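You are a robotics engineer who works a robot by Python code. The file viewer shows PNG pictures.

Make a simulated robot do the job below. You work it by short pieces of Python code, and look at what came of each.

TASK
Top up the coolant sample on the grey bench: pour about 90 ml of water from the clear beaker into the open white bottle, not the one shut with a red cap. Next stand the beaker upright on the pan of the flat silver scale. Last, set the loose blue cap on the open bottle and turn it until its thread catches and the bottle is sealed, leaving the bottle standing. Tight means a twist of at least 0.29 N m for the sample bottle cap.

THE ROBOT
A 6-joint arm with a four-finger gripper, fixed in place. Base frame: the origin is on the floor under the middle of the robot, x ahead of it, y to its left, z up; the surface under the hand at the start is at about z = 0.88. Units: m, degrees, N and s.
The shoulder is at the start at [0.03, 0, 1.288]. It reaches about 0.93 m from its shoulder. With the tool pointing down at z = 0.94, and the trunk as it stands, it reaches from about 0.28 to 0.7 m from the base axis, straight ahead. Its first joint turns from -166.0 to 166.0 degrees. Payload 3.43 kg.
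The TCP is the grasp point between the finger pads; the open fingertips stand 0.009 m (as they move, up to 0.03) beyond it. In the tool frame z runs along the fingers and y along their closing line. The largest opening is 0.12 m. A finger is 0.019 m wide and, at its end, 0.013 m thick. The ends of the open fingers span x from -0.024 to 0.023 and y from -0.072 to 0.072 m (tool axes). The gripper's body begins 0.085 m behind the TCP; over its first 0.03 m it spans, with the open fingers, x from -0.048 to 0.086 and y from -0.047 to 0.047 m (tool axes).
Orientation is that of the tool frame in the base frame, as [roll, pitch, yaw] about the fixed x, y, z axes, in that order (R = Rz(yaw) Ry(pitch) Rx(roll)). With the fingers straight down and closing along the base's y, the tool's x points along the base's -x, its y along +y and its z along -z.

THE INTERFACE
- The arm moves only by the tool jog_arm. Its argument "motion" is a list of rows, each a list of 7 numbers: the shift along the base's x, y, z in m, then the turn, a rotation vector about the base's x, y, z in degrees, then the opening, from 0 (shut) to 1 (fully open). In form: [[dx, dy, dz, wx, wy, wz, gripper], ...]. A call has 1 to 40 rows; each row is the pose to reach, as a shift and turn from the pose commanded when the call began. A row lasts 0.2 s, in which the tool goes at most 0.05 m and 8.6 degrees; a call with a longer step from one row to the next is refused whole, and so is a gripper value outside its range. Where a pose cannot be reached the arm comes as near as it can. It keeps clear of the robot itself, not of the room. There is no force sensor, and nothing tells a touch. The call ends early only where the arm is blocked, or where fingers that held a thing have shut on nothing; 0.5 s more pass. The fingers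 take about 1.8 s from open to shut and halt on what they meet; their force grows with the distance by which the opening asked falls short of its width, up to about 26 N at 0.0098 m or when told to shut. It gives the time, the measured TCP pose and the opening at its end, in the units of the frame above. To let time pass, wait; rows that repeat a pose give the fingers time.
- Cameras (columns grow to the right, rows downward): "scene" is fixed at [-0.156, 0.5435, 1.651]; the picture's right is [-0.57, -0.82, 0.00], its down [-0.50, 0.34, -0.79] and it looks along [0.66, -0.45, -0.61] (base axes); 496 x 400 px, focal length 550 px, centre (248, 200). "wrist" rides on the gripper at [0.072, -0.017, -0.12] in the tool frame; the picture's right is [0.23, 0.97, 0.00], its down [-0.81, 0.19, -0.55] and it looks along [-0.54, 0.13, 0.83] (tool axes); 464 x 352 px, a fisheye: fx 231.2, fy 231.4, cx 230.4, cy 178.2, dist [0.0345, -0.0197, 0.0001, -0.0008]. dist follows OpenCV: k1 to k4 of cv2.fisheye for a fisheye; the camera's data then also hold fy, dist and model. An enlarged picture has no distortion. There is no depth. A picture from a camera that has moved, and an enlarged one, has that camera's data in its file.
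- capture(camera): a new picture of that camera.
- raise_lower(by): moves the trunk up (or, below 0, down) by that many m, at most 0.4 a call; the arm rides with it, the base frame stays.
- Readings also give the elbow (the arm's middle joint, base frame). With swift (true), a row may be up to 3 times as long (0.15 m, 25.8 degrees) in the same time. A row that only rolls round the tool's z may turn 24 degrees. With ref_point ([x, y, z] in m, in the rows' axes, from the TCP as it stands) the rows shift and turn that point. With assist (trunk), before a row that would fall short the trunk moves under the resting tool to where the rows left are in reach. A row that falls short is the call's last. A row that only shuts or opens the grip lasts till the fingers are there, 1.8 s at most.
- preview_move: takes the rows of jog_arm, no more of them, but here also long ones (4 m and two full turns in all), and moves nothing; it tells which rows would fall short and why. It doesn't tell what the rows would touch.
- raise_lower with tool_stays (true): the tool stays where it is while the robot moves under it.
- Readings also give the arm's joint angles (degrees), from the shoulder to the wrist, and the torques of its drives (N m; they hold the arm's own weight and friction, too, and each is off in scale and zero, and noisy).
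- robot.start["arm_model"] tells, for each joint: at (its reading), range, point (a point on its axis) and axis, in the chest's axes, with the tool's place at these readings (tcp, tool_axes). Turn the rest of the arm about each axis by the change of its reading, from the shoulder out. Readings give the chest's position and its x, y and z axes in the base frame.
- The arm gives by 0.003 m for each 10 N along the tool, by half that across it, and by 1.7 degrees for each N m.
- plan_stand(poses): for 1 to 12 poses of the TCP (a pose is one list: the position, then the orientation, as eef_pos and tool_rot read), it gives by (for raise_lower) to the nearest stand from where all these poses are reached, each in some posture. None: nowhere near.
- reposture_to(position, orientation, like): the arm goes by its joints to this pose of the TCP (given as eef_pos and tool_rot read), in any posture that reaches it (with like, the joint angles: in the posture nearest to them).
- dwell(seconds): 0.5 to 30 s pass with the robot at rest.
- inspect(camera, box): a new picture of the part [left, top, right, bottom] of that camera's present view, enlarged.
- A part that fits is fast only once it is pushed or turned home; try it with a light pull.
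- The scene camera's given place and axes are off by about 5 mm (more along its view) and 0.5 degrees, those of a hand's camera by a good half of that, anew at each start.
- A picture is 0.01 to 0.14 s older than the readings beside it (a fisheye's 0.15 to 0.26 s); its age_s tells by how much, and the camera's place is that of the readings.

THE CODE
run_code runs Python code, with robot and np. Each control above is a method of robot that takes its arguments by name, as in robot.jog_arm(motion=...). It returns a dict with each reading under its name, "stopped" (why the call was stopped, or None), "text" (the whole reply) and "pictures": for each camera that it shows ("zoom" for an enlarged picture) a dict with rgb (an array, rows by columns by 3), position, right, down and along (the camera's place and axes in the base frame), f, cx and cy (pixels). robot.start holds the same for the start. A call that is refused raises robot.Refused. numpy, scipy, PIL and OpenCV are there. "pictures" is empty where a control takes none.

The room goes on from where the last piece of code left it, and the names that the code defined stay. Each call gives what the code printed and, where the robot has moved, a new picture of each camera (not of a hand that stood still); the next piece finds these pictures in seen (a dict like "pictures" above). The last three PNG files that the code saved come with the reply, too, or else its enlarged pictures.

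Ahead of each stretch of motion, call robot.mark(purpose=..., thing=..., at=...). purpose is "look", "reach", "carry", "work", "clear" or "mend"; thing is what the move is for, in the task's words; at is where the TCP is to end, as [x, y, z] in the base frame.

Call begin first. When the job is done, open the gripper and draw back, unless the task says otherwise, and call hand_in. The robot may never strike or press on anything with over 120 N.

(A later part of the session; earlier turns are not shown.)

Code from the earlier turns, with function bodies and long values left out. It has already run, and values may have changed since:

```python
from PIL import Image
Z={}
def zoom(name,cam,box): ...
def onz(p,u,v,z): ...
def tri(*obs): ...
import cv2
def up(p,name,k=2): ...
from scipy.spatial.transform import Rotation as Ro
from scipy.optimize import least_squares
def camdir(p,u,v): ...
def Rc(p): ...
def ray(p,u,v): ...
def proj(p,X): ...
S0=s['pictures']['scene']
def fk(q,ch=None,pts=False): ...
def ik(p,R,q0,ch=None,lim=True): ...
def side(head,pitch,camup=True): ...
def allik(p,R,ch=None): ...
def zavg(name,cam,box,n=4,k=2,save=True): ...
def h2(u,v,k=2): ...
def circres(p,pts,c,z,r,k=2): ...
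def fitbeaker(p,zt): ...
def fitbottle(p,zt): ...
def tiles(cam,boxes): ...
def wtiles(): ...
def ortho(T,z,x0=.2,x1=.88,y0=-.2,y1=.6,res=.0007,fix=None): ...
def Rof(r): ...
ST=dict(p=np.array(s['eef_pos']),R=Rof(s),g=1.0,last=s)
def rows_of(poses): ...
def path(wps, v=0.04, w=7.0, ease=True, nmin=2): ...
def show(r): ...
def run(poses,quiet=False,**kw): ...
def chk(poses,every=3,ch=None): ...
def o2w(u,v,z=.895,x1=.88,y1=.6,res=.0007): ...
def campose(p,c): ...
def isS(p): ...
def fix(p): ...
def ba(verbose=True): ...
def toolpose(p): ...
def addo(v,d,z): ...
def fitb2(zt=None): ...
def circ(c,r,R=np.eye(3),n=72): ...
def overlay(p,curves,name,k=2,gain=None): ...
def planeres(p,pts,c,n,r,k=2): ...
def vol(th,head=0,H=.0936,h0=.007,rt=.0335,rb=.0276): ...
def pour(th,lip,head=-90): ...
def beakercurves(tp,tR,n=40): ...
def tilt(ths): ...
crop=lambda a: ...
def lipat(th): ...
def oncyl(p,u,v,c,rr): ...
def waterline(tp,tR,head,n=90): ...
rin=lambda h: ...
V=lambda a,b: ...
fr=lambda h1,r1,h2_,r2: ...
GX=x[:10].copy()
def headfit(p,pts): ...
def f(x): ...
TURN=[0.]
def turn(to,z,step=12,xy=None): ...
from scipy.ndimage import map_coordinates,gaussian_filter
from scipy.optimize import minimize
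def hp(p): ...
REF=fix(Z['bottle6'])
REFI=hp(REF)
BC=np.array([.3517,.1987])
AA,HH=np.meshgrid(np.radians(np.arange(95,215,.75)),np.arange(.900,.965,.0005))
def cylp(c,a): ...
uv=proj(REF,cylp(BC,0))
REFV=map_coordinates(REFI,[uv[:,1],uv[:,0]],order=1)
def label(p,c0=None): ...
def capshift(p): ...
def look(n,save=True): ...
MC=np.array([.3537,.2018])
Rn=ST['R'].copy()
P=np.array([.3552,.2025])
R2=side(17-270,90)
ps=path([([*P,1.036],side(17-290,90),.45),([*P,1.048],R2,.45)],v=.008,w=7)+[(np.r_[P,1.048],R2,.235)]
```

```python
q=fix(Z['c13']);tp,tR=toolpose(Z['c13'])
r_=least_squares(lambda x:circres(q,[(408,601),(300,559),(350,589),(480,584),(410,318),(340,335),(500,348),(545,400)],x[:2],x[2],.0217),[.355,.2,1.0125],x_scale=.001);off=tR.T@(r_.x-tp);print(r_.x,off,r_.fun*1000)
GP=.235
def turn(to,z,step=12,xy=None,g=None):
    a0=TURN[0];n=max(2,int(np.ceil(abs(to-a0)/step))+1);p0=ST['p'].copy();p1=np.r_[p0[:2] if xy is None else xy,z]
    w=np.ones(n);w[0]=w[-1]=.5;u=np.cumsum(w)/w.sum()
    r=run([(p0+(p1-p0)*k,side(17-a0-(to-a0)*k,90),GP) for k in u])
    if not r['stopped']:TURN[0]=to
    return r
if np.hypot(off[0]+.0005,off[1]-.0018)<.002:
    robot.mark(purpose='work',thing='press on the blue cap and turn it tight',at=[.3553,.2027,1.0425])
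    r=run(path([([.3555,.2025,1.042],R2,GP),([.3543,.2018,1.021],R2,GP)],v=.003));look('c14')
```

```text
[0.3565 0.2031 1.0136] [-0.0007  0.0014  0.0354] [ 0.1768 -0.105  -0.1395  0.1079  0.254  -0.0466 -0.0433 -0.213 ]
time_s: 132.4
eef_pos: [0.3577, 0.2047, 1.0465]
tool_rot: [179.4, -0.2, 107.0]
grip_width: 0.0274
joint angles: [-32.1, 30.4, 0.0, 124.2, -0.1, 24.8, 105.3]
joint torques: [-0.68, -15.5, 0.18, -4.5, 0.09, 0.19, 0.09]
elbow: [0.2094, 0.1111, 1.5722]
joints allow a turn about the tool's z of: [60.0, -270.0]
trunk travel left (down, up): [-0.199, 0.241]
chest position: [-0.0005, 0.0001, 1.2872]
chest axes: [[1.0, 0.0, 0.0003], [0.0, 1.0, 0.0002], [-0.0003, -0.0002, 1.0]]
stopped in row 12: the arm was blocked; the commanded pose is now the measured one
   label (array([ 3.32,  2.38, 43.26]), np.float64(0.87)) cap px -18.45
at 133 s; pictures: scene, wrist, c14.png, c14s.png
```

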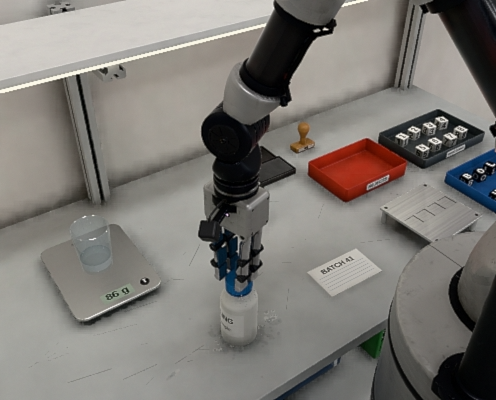

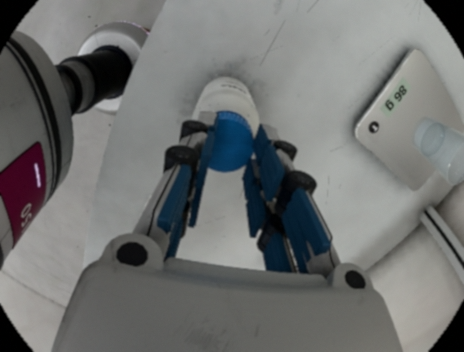

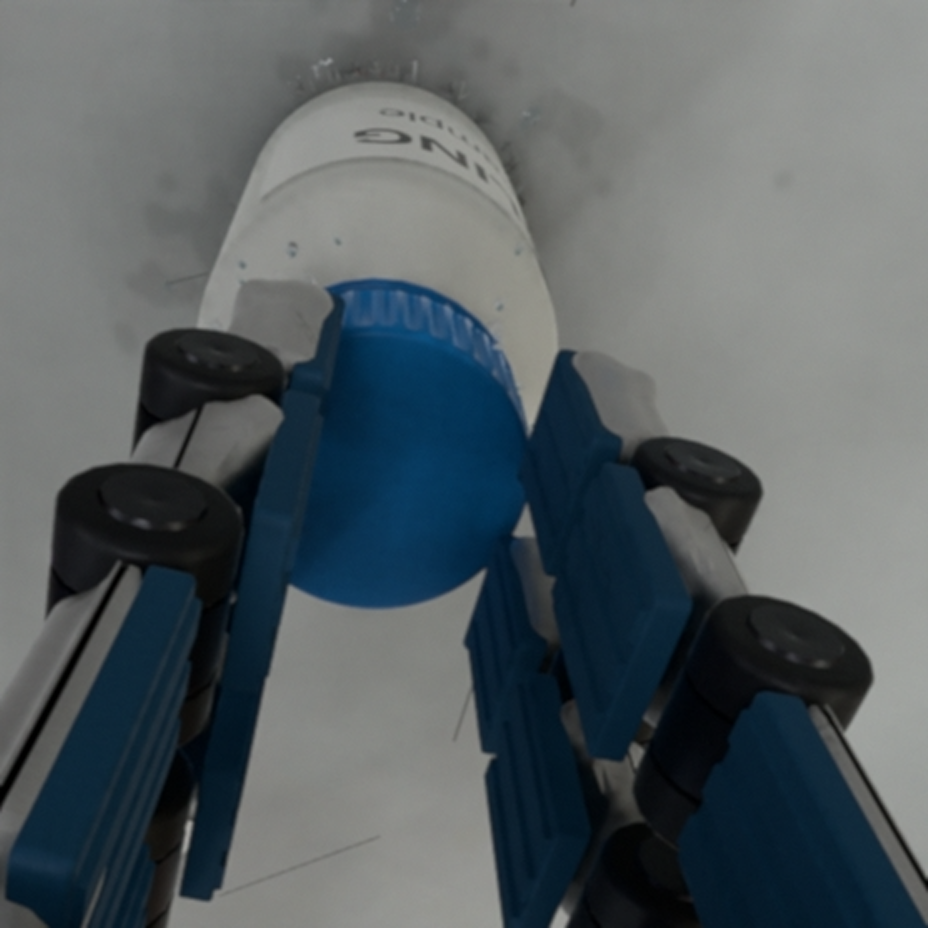

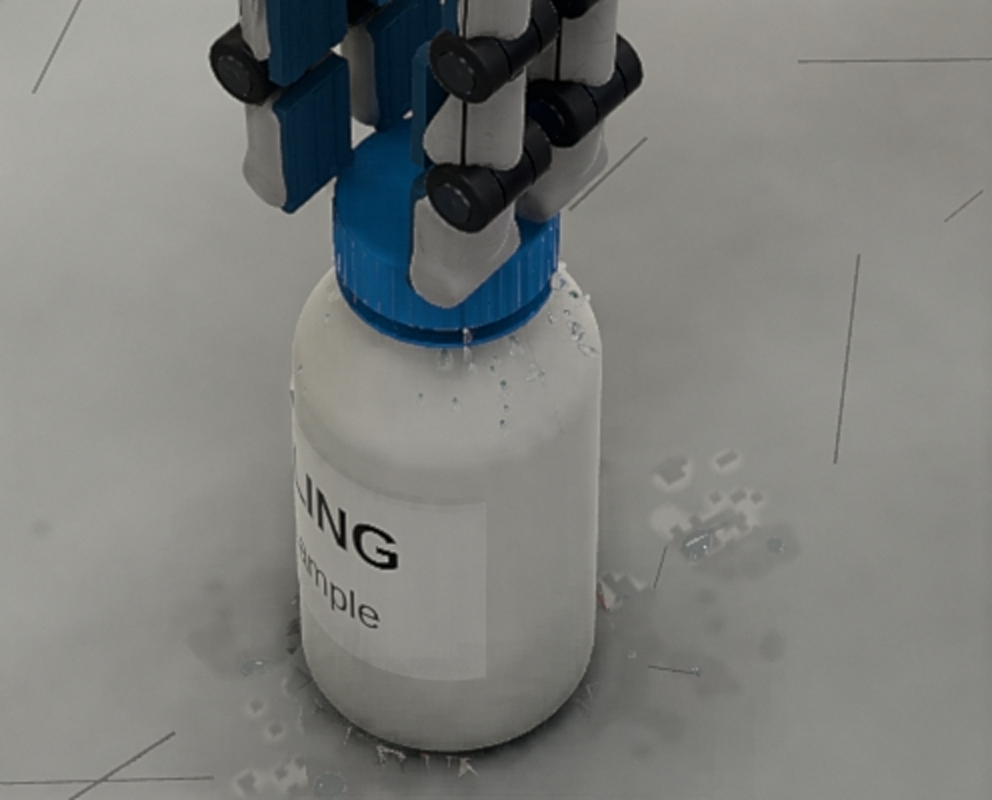

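```python
q=fix(Z['c14']);tp,tR=toolpose(Z['c14'])
r_=least_squares(lambda x:circres(q,[(378,608),(300,587),(470,582),(520,520),(527,450),(380,324),(470,353)],x[:2],x[2],.0217),[.355,.2,1.0125],x_scale=.001);off=tR.T@(r_.x-tp);print(r_.x,off,r_.fun*1000)
d=tR@np.array([off[0]+.0005,off[1]-.0018,off[2]]);P=ST['p'][:2]+d[:2];print(P)
ST['g']=GP
robot.mark(purpose='mend',thing='centre the fingertips on the blue cap',at=[*P.tolist(),1.0465])
r=run(path([(ST['p']+[0,0,.003],ST['R'],GP),([*P,1.049],R2,GP)],v=.004))
zavg('c15','wrist',[160,70,320,230],n=1)
```

```text
[0.3556 0.202  1.0138] [-0.0016 -0.0029  0.0332] [ 0.0882 -0.27    0.3678 -0.0118 -0.4451  0.126   0.1244]
[0.3539 0.2025]
{'time_s': 133.7, 'eef_pos': [0.3529, 0.2014, 1.0484], 'tool_rot': [179.5, 0.1, 106.9], 'grip_width': 0.0281, 'joint angles': [-32.2, 29.9, 0.0, 125.1, -0.6, 24.5, 105.8], 'joint torques': [-0.99, -16.55, 0.16, -3.87, 0.02, 0.43, 0.15], 'chest position': [-0.0003, 0.0003, 1.2878], 'stopped': None}
err [-0.001  -0.0011 -0.0006] [ 0.0501 -0.5074 -0.0996]
at 134 s; pictures: scene, wrist, c15.png
```

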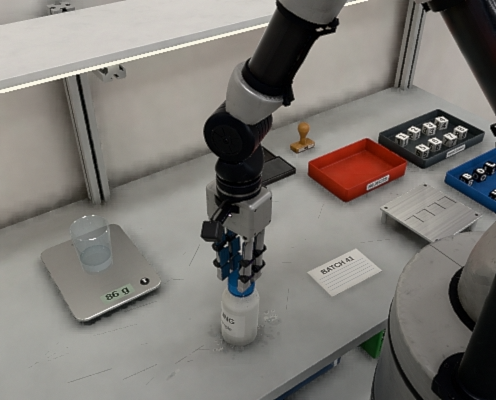

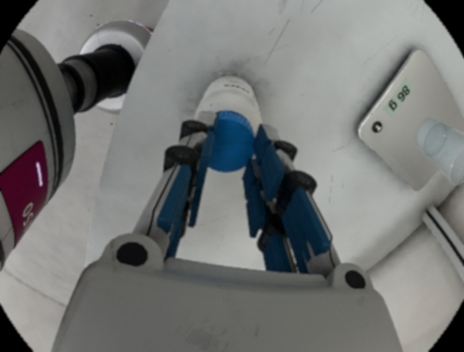

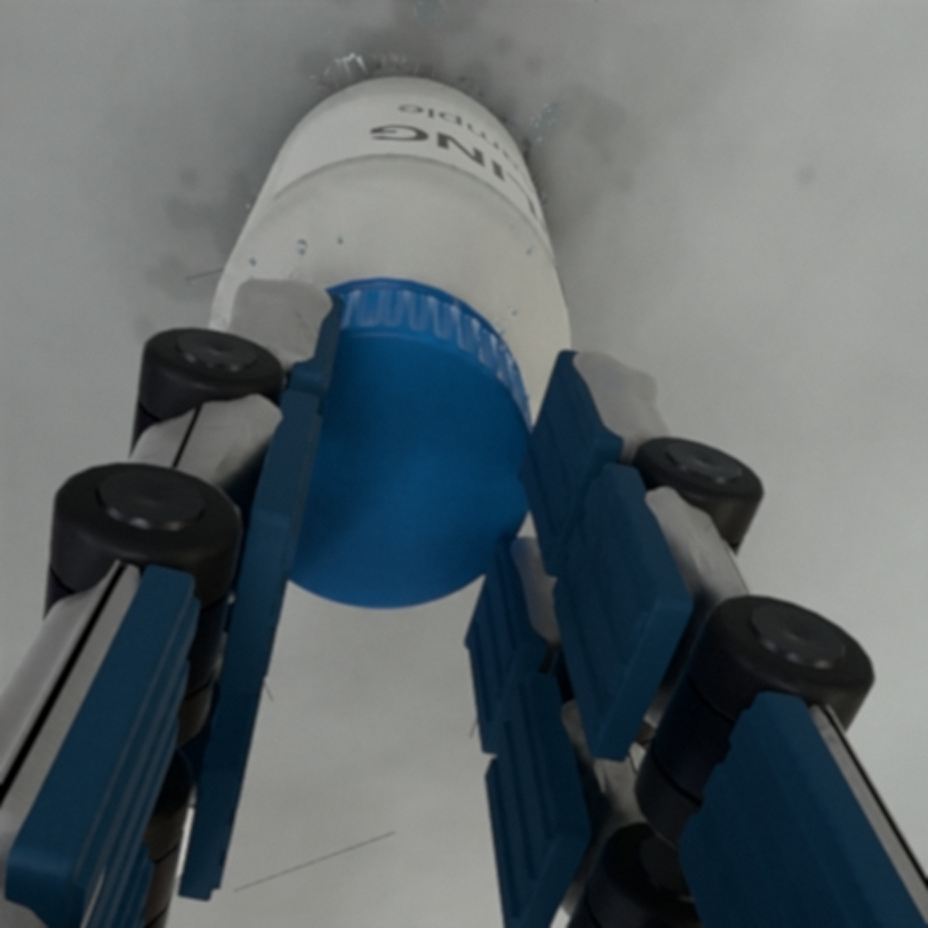

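```python
ST['R']=Ro.from_rotvec([0,-.4,0],degrees=True).as_matrix()@ST['R']
r=run(path([([.356,.2033,1.0545],R2,GP)],v=.0015))
zavg('c16','wrist',[160,70,320,230],n=1);zavg('c16s','scene',[185,255,305,352],n=1);print(label(Z['c16s']))
```

```text
{'time_s': 135.1, 'eef_pos': [0.3565, 0.2044, 1.0514], 'tool_rot': [-179.9, -0.1, 107.0], 'grip_width': 0.0276, 'joint angles': [-32.0, 29.8, 0.0, 124.0, 0.0, 26.3, 105.1], 'joint torques': [-1.18, -18.25, 0.09, -5.97, 0.09, 0.15, 0.16], 'chest position': [-0.0, 0.0004, 1.2878], 'stopped': None}
err [ 0.0005  0.0011 -0.0031] [0.0664 0.1249 0.0001]
(array([ 3.37,  2.57, 43.26]), np.float64(0.87))
at 135 s; pictures: scene, wrist, c16.png, c16s.png
```

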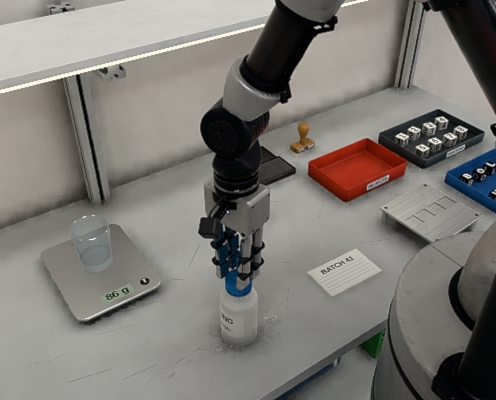

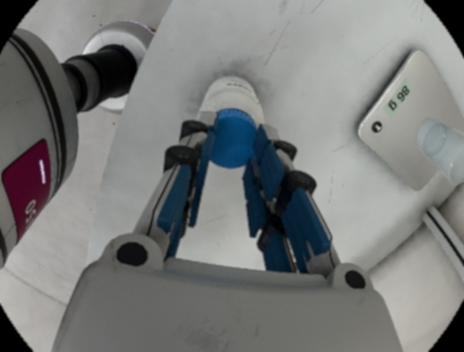

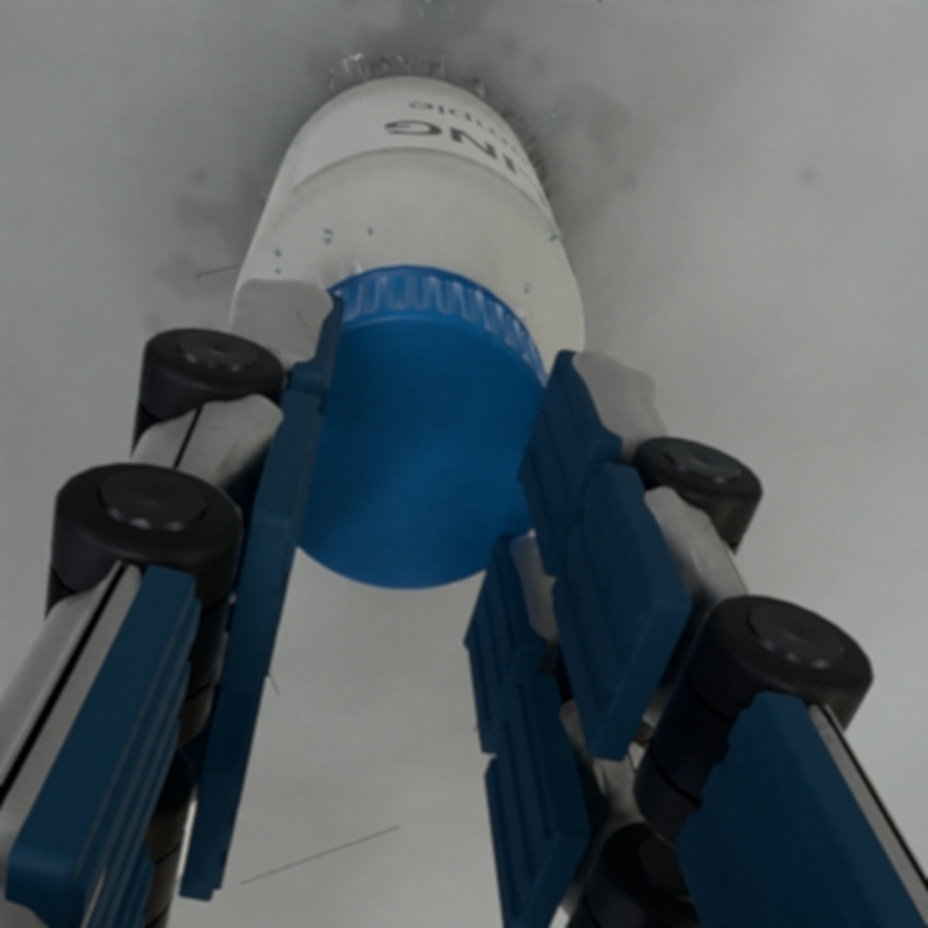

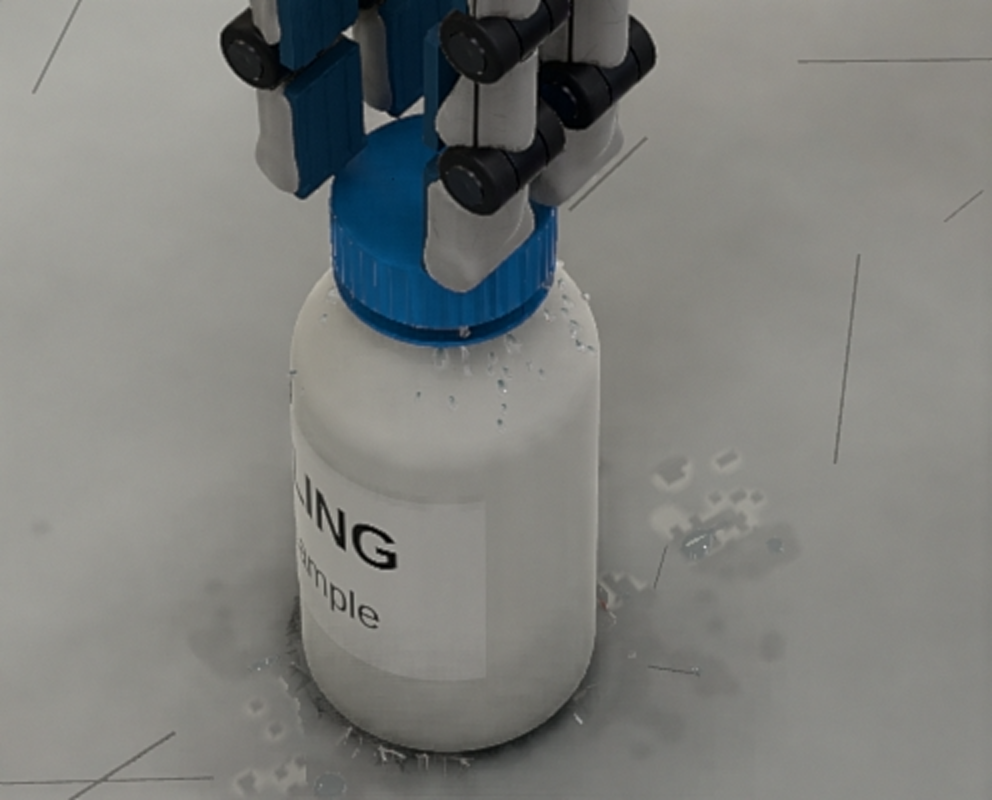

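```python
robot.mark(purpose='work',thing='press on the blue cap and turn it tight',at=[.3558,.2033,1.0465])
r=run(path([([.3563,.2036,1.0315],R2,GP)],v=.003))
if not r['stopped']:
    look('c17',False)
    r=turn(282,1.031,step=2.5);look('c18')
```

```text
{'time_s': 137.2, 'eef_pos': [0.3564, 0.2041, 1.0444], 'tool_rot': [179.9, -0.1, 106.9], 'grip_width': 0.029, 'joint angles': [-32.0, 30.9, 0.0, 123.8, 0.1, 25.3, 105.0], 'joint torques': [-1.37, -1.83, 0.19, 0.46, 0.08, -0.67, 0.14], 'chest position': [-0.0025, -0.001, 1.2871], 'stopped': None}
err [0.0001 0.0005 0.0129] [ 0.1248 -0.0665 -0.1001]
   label (array([ 3.38,  2.65, 43.26]), np.float64(0.87)) cap px -18.71
{'time_s': 138.7, 'eef_pos': [0.3575, 0.2047, 1.0468], 'tool_rot': [-179.7, -0.1, 95.7], 'grip_width': 0.0293, 'joint angles': [-31.9, 31.2, 0.0, 123.2, 0.5, 25.9, 115.7], 'joint torques': [0.36, -1.21, 0.09, 0.44, 0.37, -0.66, 0.5], 'chest position': [-0.0027, -0.0007, 1.287], 'stopped': None}
err [0.0012 0.0011 0.0158] [0.0716 0.308  0.7003]
   label (array([ 3.52,  3.47, 53.01]), np.float64(0.81)) cap px -18.57
at 139 s; pictures: scene, wrist, c18.png, c18s.png
```

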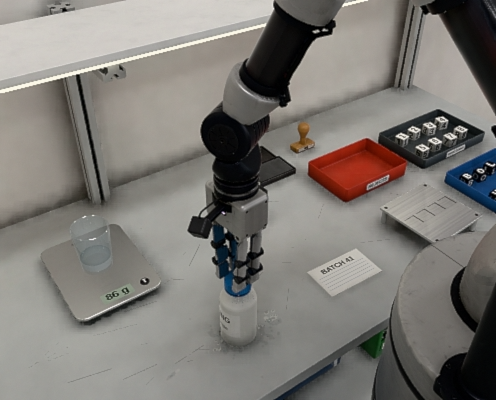

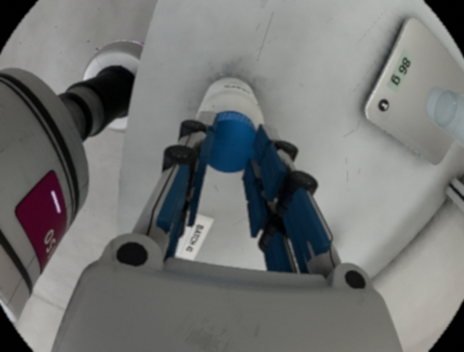

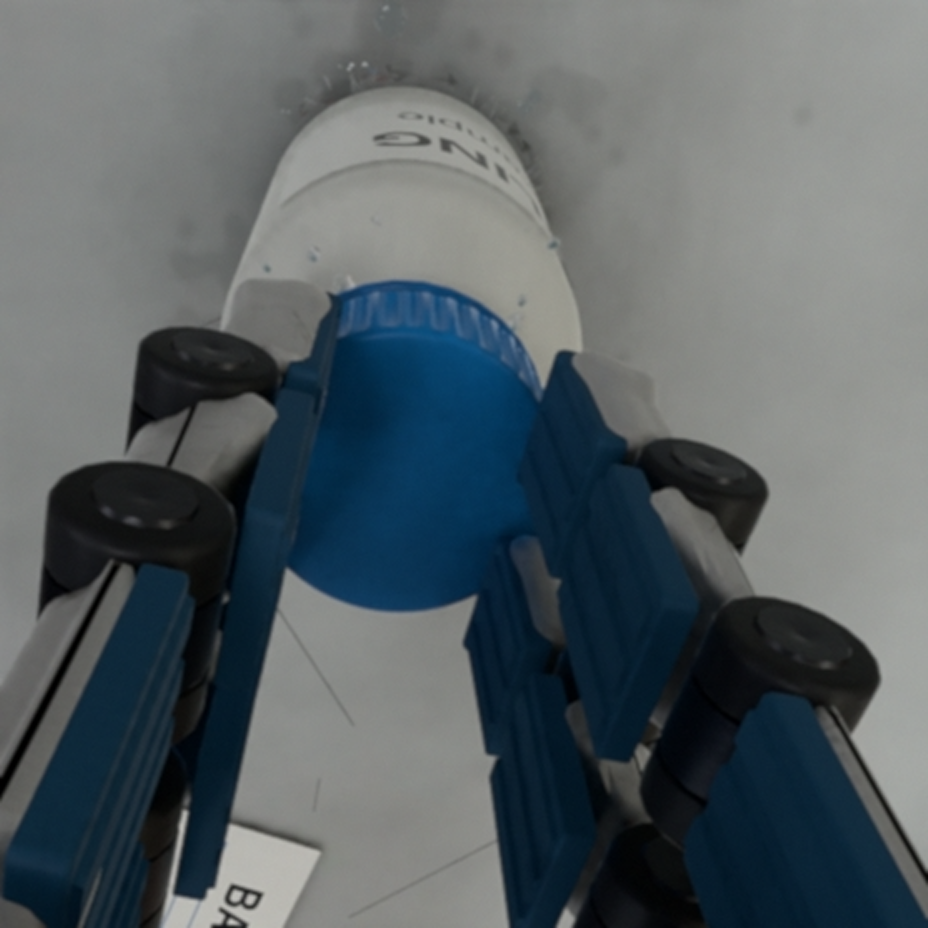

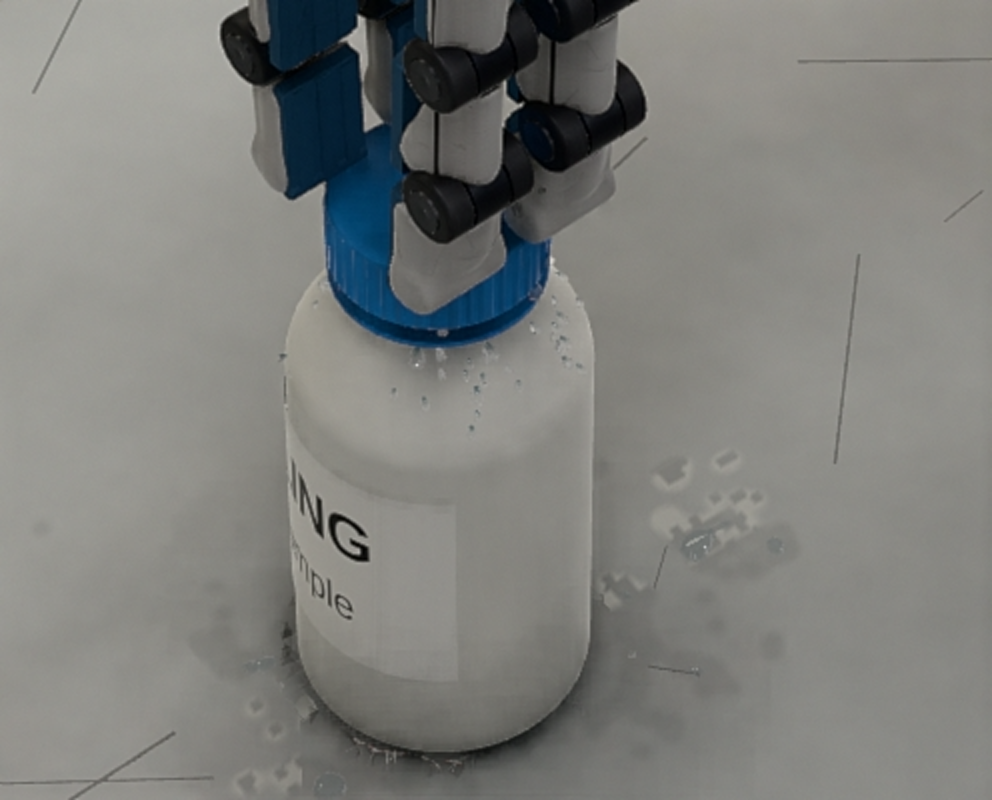

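```python
r=run(path([([.357,.204,1.0455],ST['R'],GP)],v=.004));look('c19',False)
r=turn(294,1.0455,step=3);look('c20',False)
Image.fromarray(np.hstack([cv2.resize(Z[n]['rgb'][20:220,110:310],None,fx=3,fy=3,interpolation=cv2.INTER_CUBIC) for n in('c19','c20')])).save('d.png')
Image.fromarray(np.hstack([cv2.resize(Z[n]['rgb'][20:220,110:310],None,fx=3,fy=3,interpolation=cv2.INTER_CUBIC) for n in('c17','c18')])).save('d0.png')
zavg('reds','scene',[205,150,287,216],n=2)
```

```text
{'time_s': 140.2, 'eef_pos': [0.3575, 0.2045, 1.046], 'tool_rot': [-179.6, 0.0, 95.0], 'grip_width': 0.0278, 'joint angles': [-31.9, 30.8, 0.0, 123.5, 0.5, 26.0, 116.3], 'joint torques': [-0.99, -15.21, -0.01, -4.75, 0.05, 0.07, 0.22], 'chest position': [0.0003, -0.0005, 1.2882], 'stopped': None}
err [0.0005 0.0005 0.0005] [-0.0349  0.3985 -0.    ]
   label (array([ 3.38,  3.48, 54.51]), np.float64(0.82)) cap px -18.27
{'time_s': 141.7, 'eef_pos': [0.3576, 0.2043, 1.046], 'tool_rot': [-179.8, 0.1, 83.0], 'grip_width': 0.0278, 'joint angles': [-31.9, 30.8, 0.0, 123.7, 0.2, 25.7, 128.8], 'joint torques': [-0.62, -15.49, 0.15, -3.62, 0.06, 0.26, 0.17], 'chest position': [0.0003, -0.0002, 1.2883], 'stopped': None}
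err [0.0006 0.0003 0.0005] [-0.0749  0.2107 -0.0002]
   label (array([ 3.31,  3.49, 66.51]), np.float64(0.78)) cap px -16.41
at 142 s; pictures: scene, wrist, d.png, d0.png, reds.png
```

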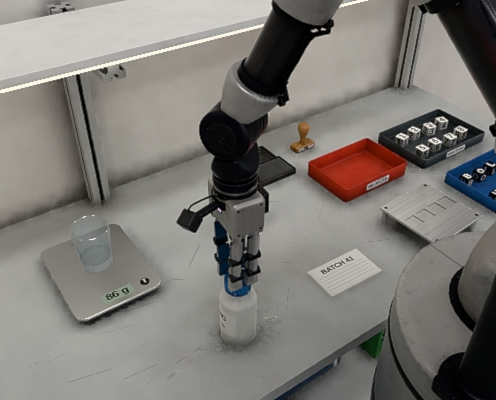

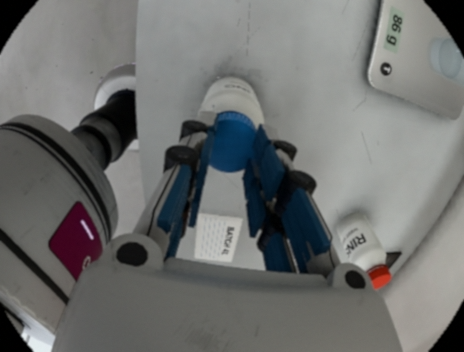

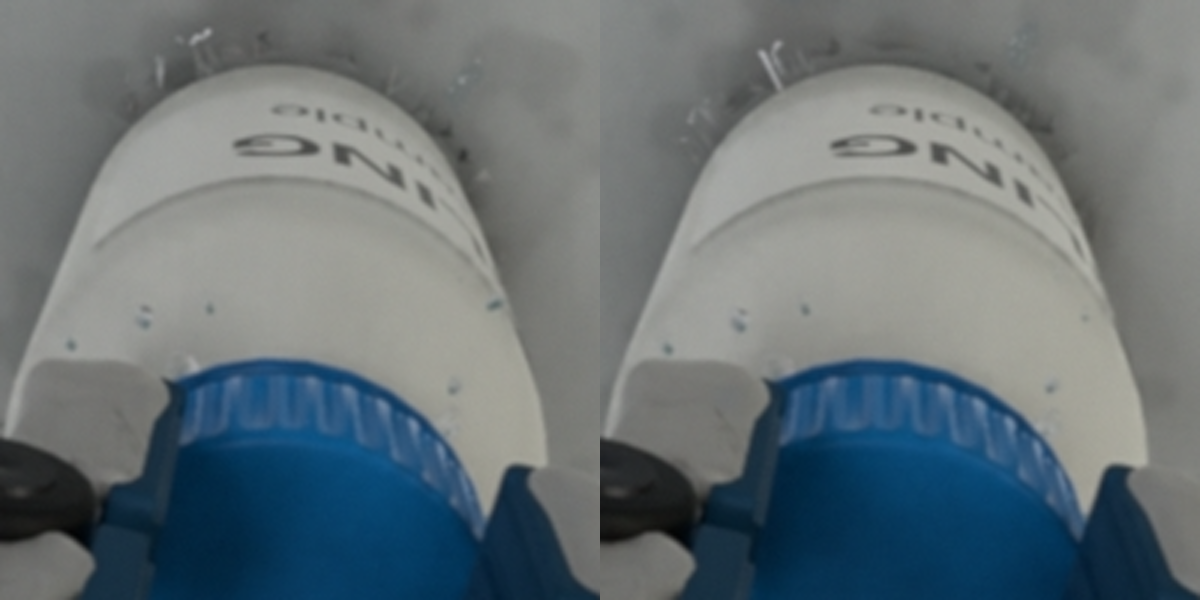

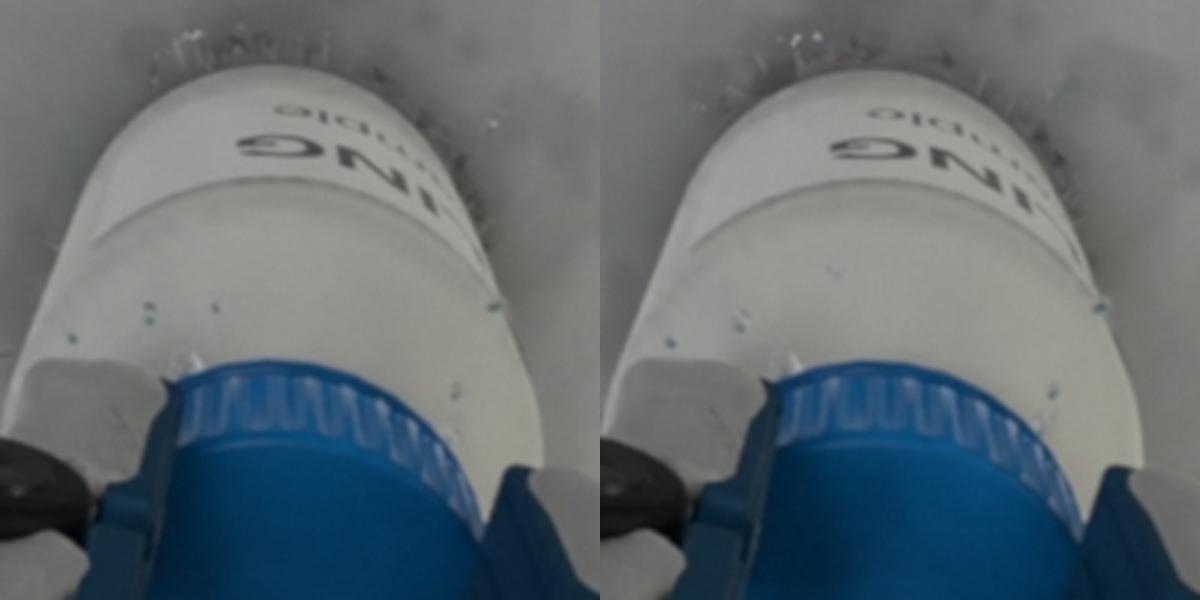

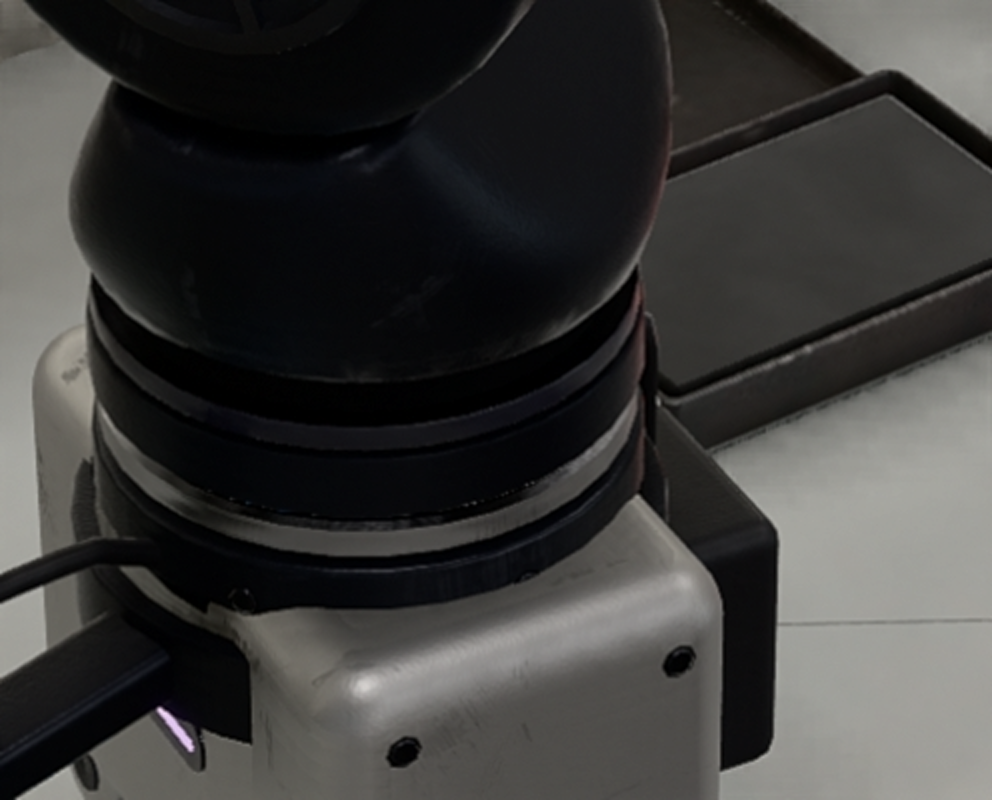

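```python
endp=[.33,.26,1.17]
ps=path([([.357,.204,1.06],ST['R'],GP),([.354,.21,1.10],ST['R'],.5),(endp,ST['R'],1.)],v=.02)
print(robot.preview_move(motion=rows_of(ps))['text'])
robot.mark(purpose='clear',thing='capped sample bottle',at=endp)
r=run(ps)
zavg('f1','scene',[192,262,302,351],n=2);zavg('f2','scene',[205,150,287,216],n=2);zavg('f3','scene',[30,200,175,330],n=2)
```

```text
every row is in reach
{'time_s': 144.1, 'eef_pos': [0.3298, 0.2595, 1.1675], 'tool_rot': [-179.7, -0.1, 82.9], 'grip_width': 0.1196, 'joint angles': [-40.6, 16.5, 0.0, 117.5, 0.5, 46.2, 137.4], 'joint torques': [-0.68, -16.81, -0.04, -8.24, 0.08, 0.14, 0.1], 'chest position': [0.0006, -0.0003, 1.2883], 'stopped': None}
err [-0.0002 -0.0005 -0.0025] [ 0.1361  0.2855 -0.0997]
at 144 s; pictures: scene, wrist, f1.png, f2.png, f3.png
```

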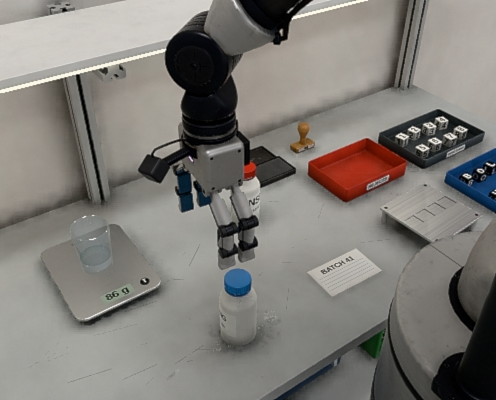

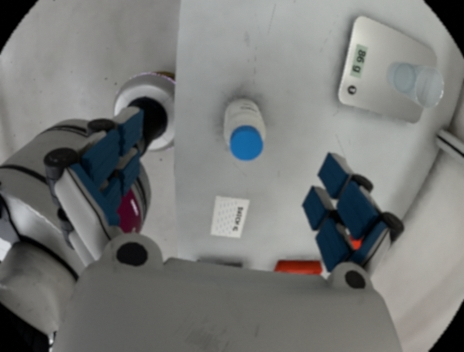

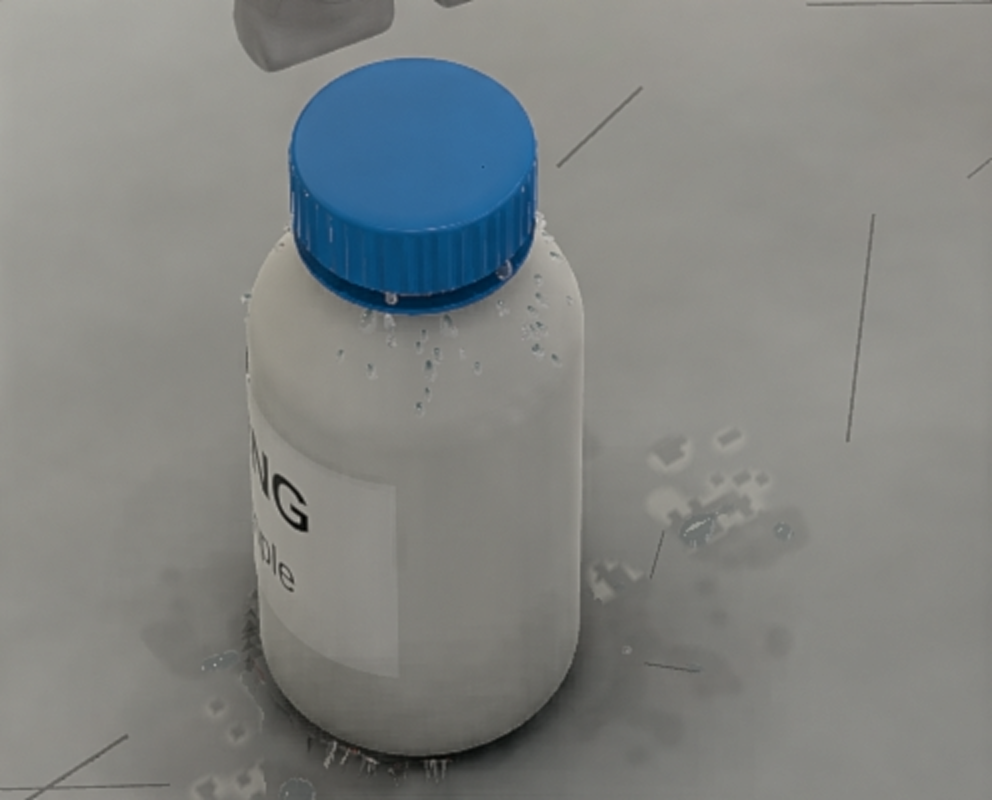

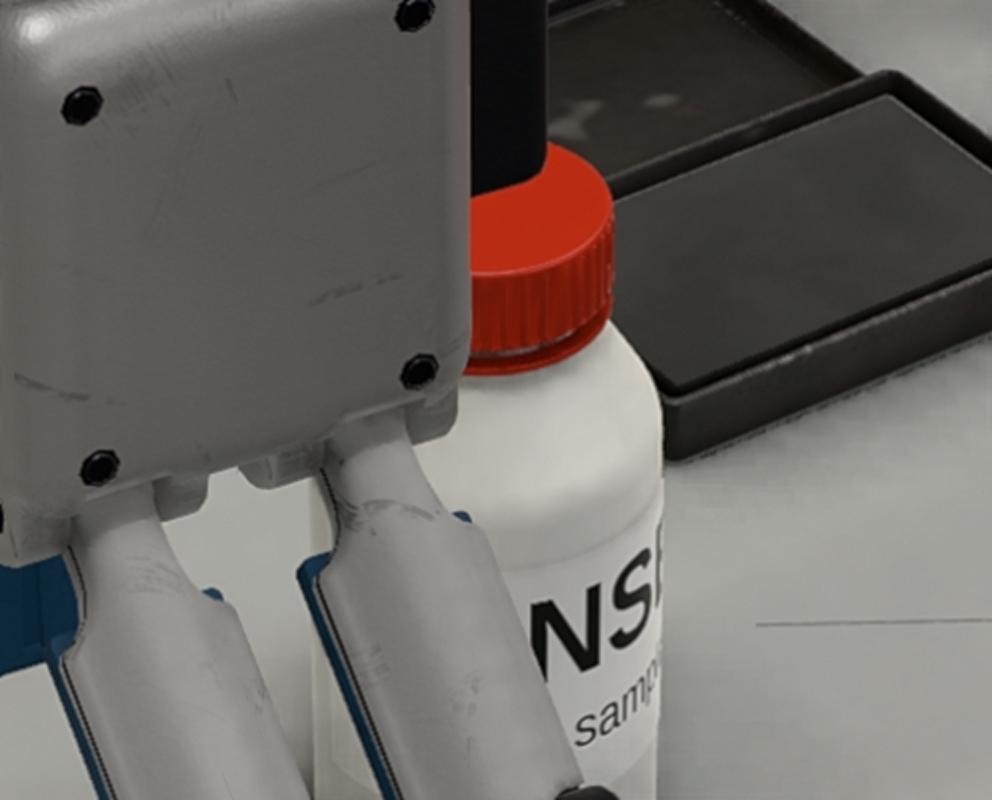

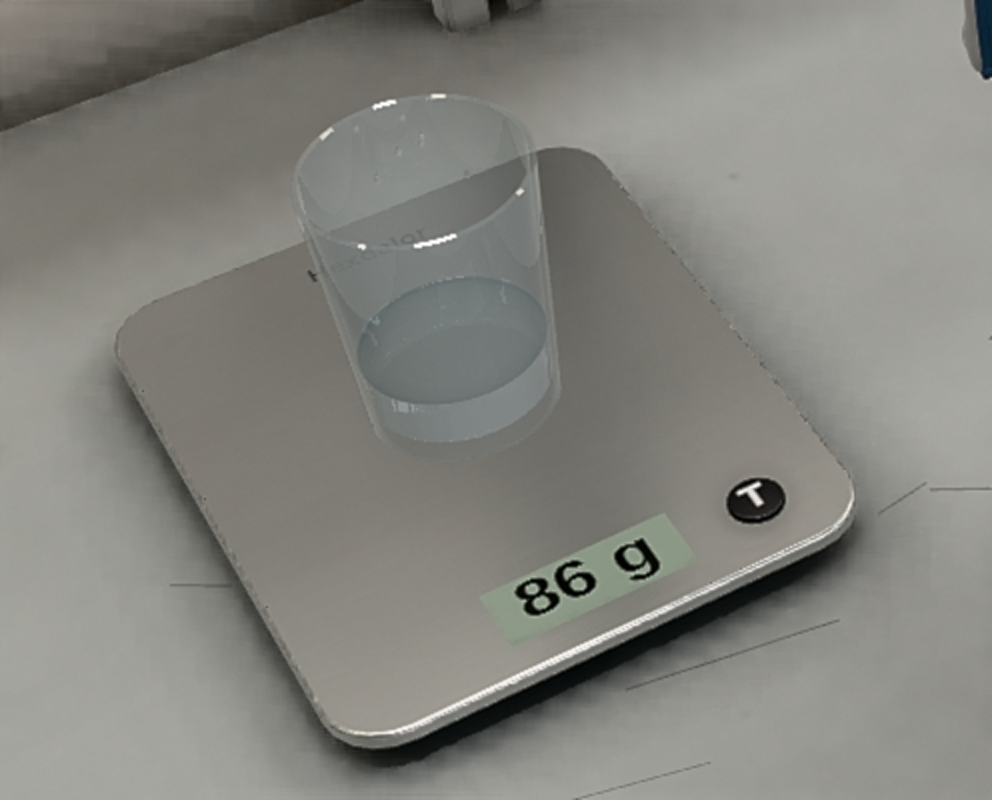

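```python
q=fix(Z['f3'])
rim=[(292,186),(430,93),(539,160),(400,252),(330,124),(500,108),(500,218),(320,233)];wat=[(357,352),(465,278),(547,328),(435,406),(390,299),(525,293),(515,377),(375,390)]
r_=least_squares(lambda x:np.r_[circres(q,rim,x[:2],.896+GX[0],x[4]),circres(q,wat,x[:2],.896+x[2],x[3])],[.638,.344,.025,.029,.036],x_scale=.001);print(r_.x,'poured',fr(GX[6],GX[7],*r_.x[2:4]))
for n,top,bot,ring,c in[('f1',[(290,147),(413,57),(537,145),(413,233),(325,206),(500,206)],[(415,295)],[(415,315)],[.356,.203]),('f2',[(490,275),(560,263),(600,237),(614,203),(595,165),(550,142)],[(495,353)],[(495,376)],[.61,.011])]:
    q=fix(Z[n]);r_=least_squares(lambda x:np.r_[circres(q,top,x[:2],1.013,x[2]),circres(q,bot,x[:2],1.013-x[3],.0218),circres(q,ring,x[:2],1.013-x[4],.022)],[*c,.0217,.016,.02],x_scale=.001);print(n,r_.x)
Image.fromarray(np.hstack([S0['rgb'],seen['scene']['rgb']])).save('cmp.png')
```

```text
[0.6386 0.3429 0.0244 0.0291 0.0366] poured 94.4643912767709
f1 [0.3551 0.2024 0.0219 0.0159 0.0208]
f2 [0.6099 0.0103 0.0217 0.016  0.0207]
at 144 s; pictures: cmp.png
```

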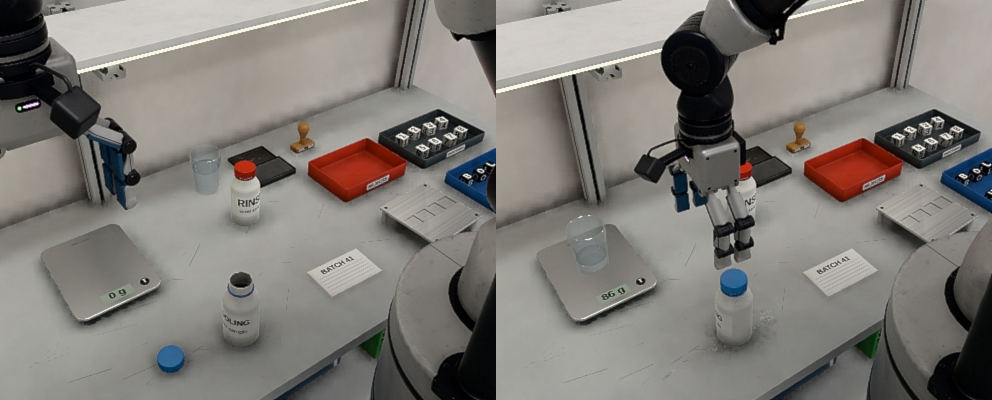

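Request:
hand_in()

```text
Handed in.
```

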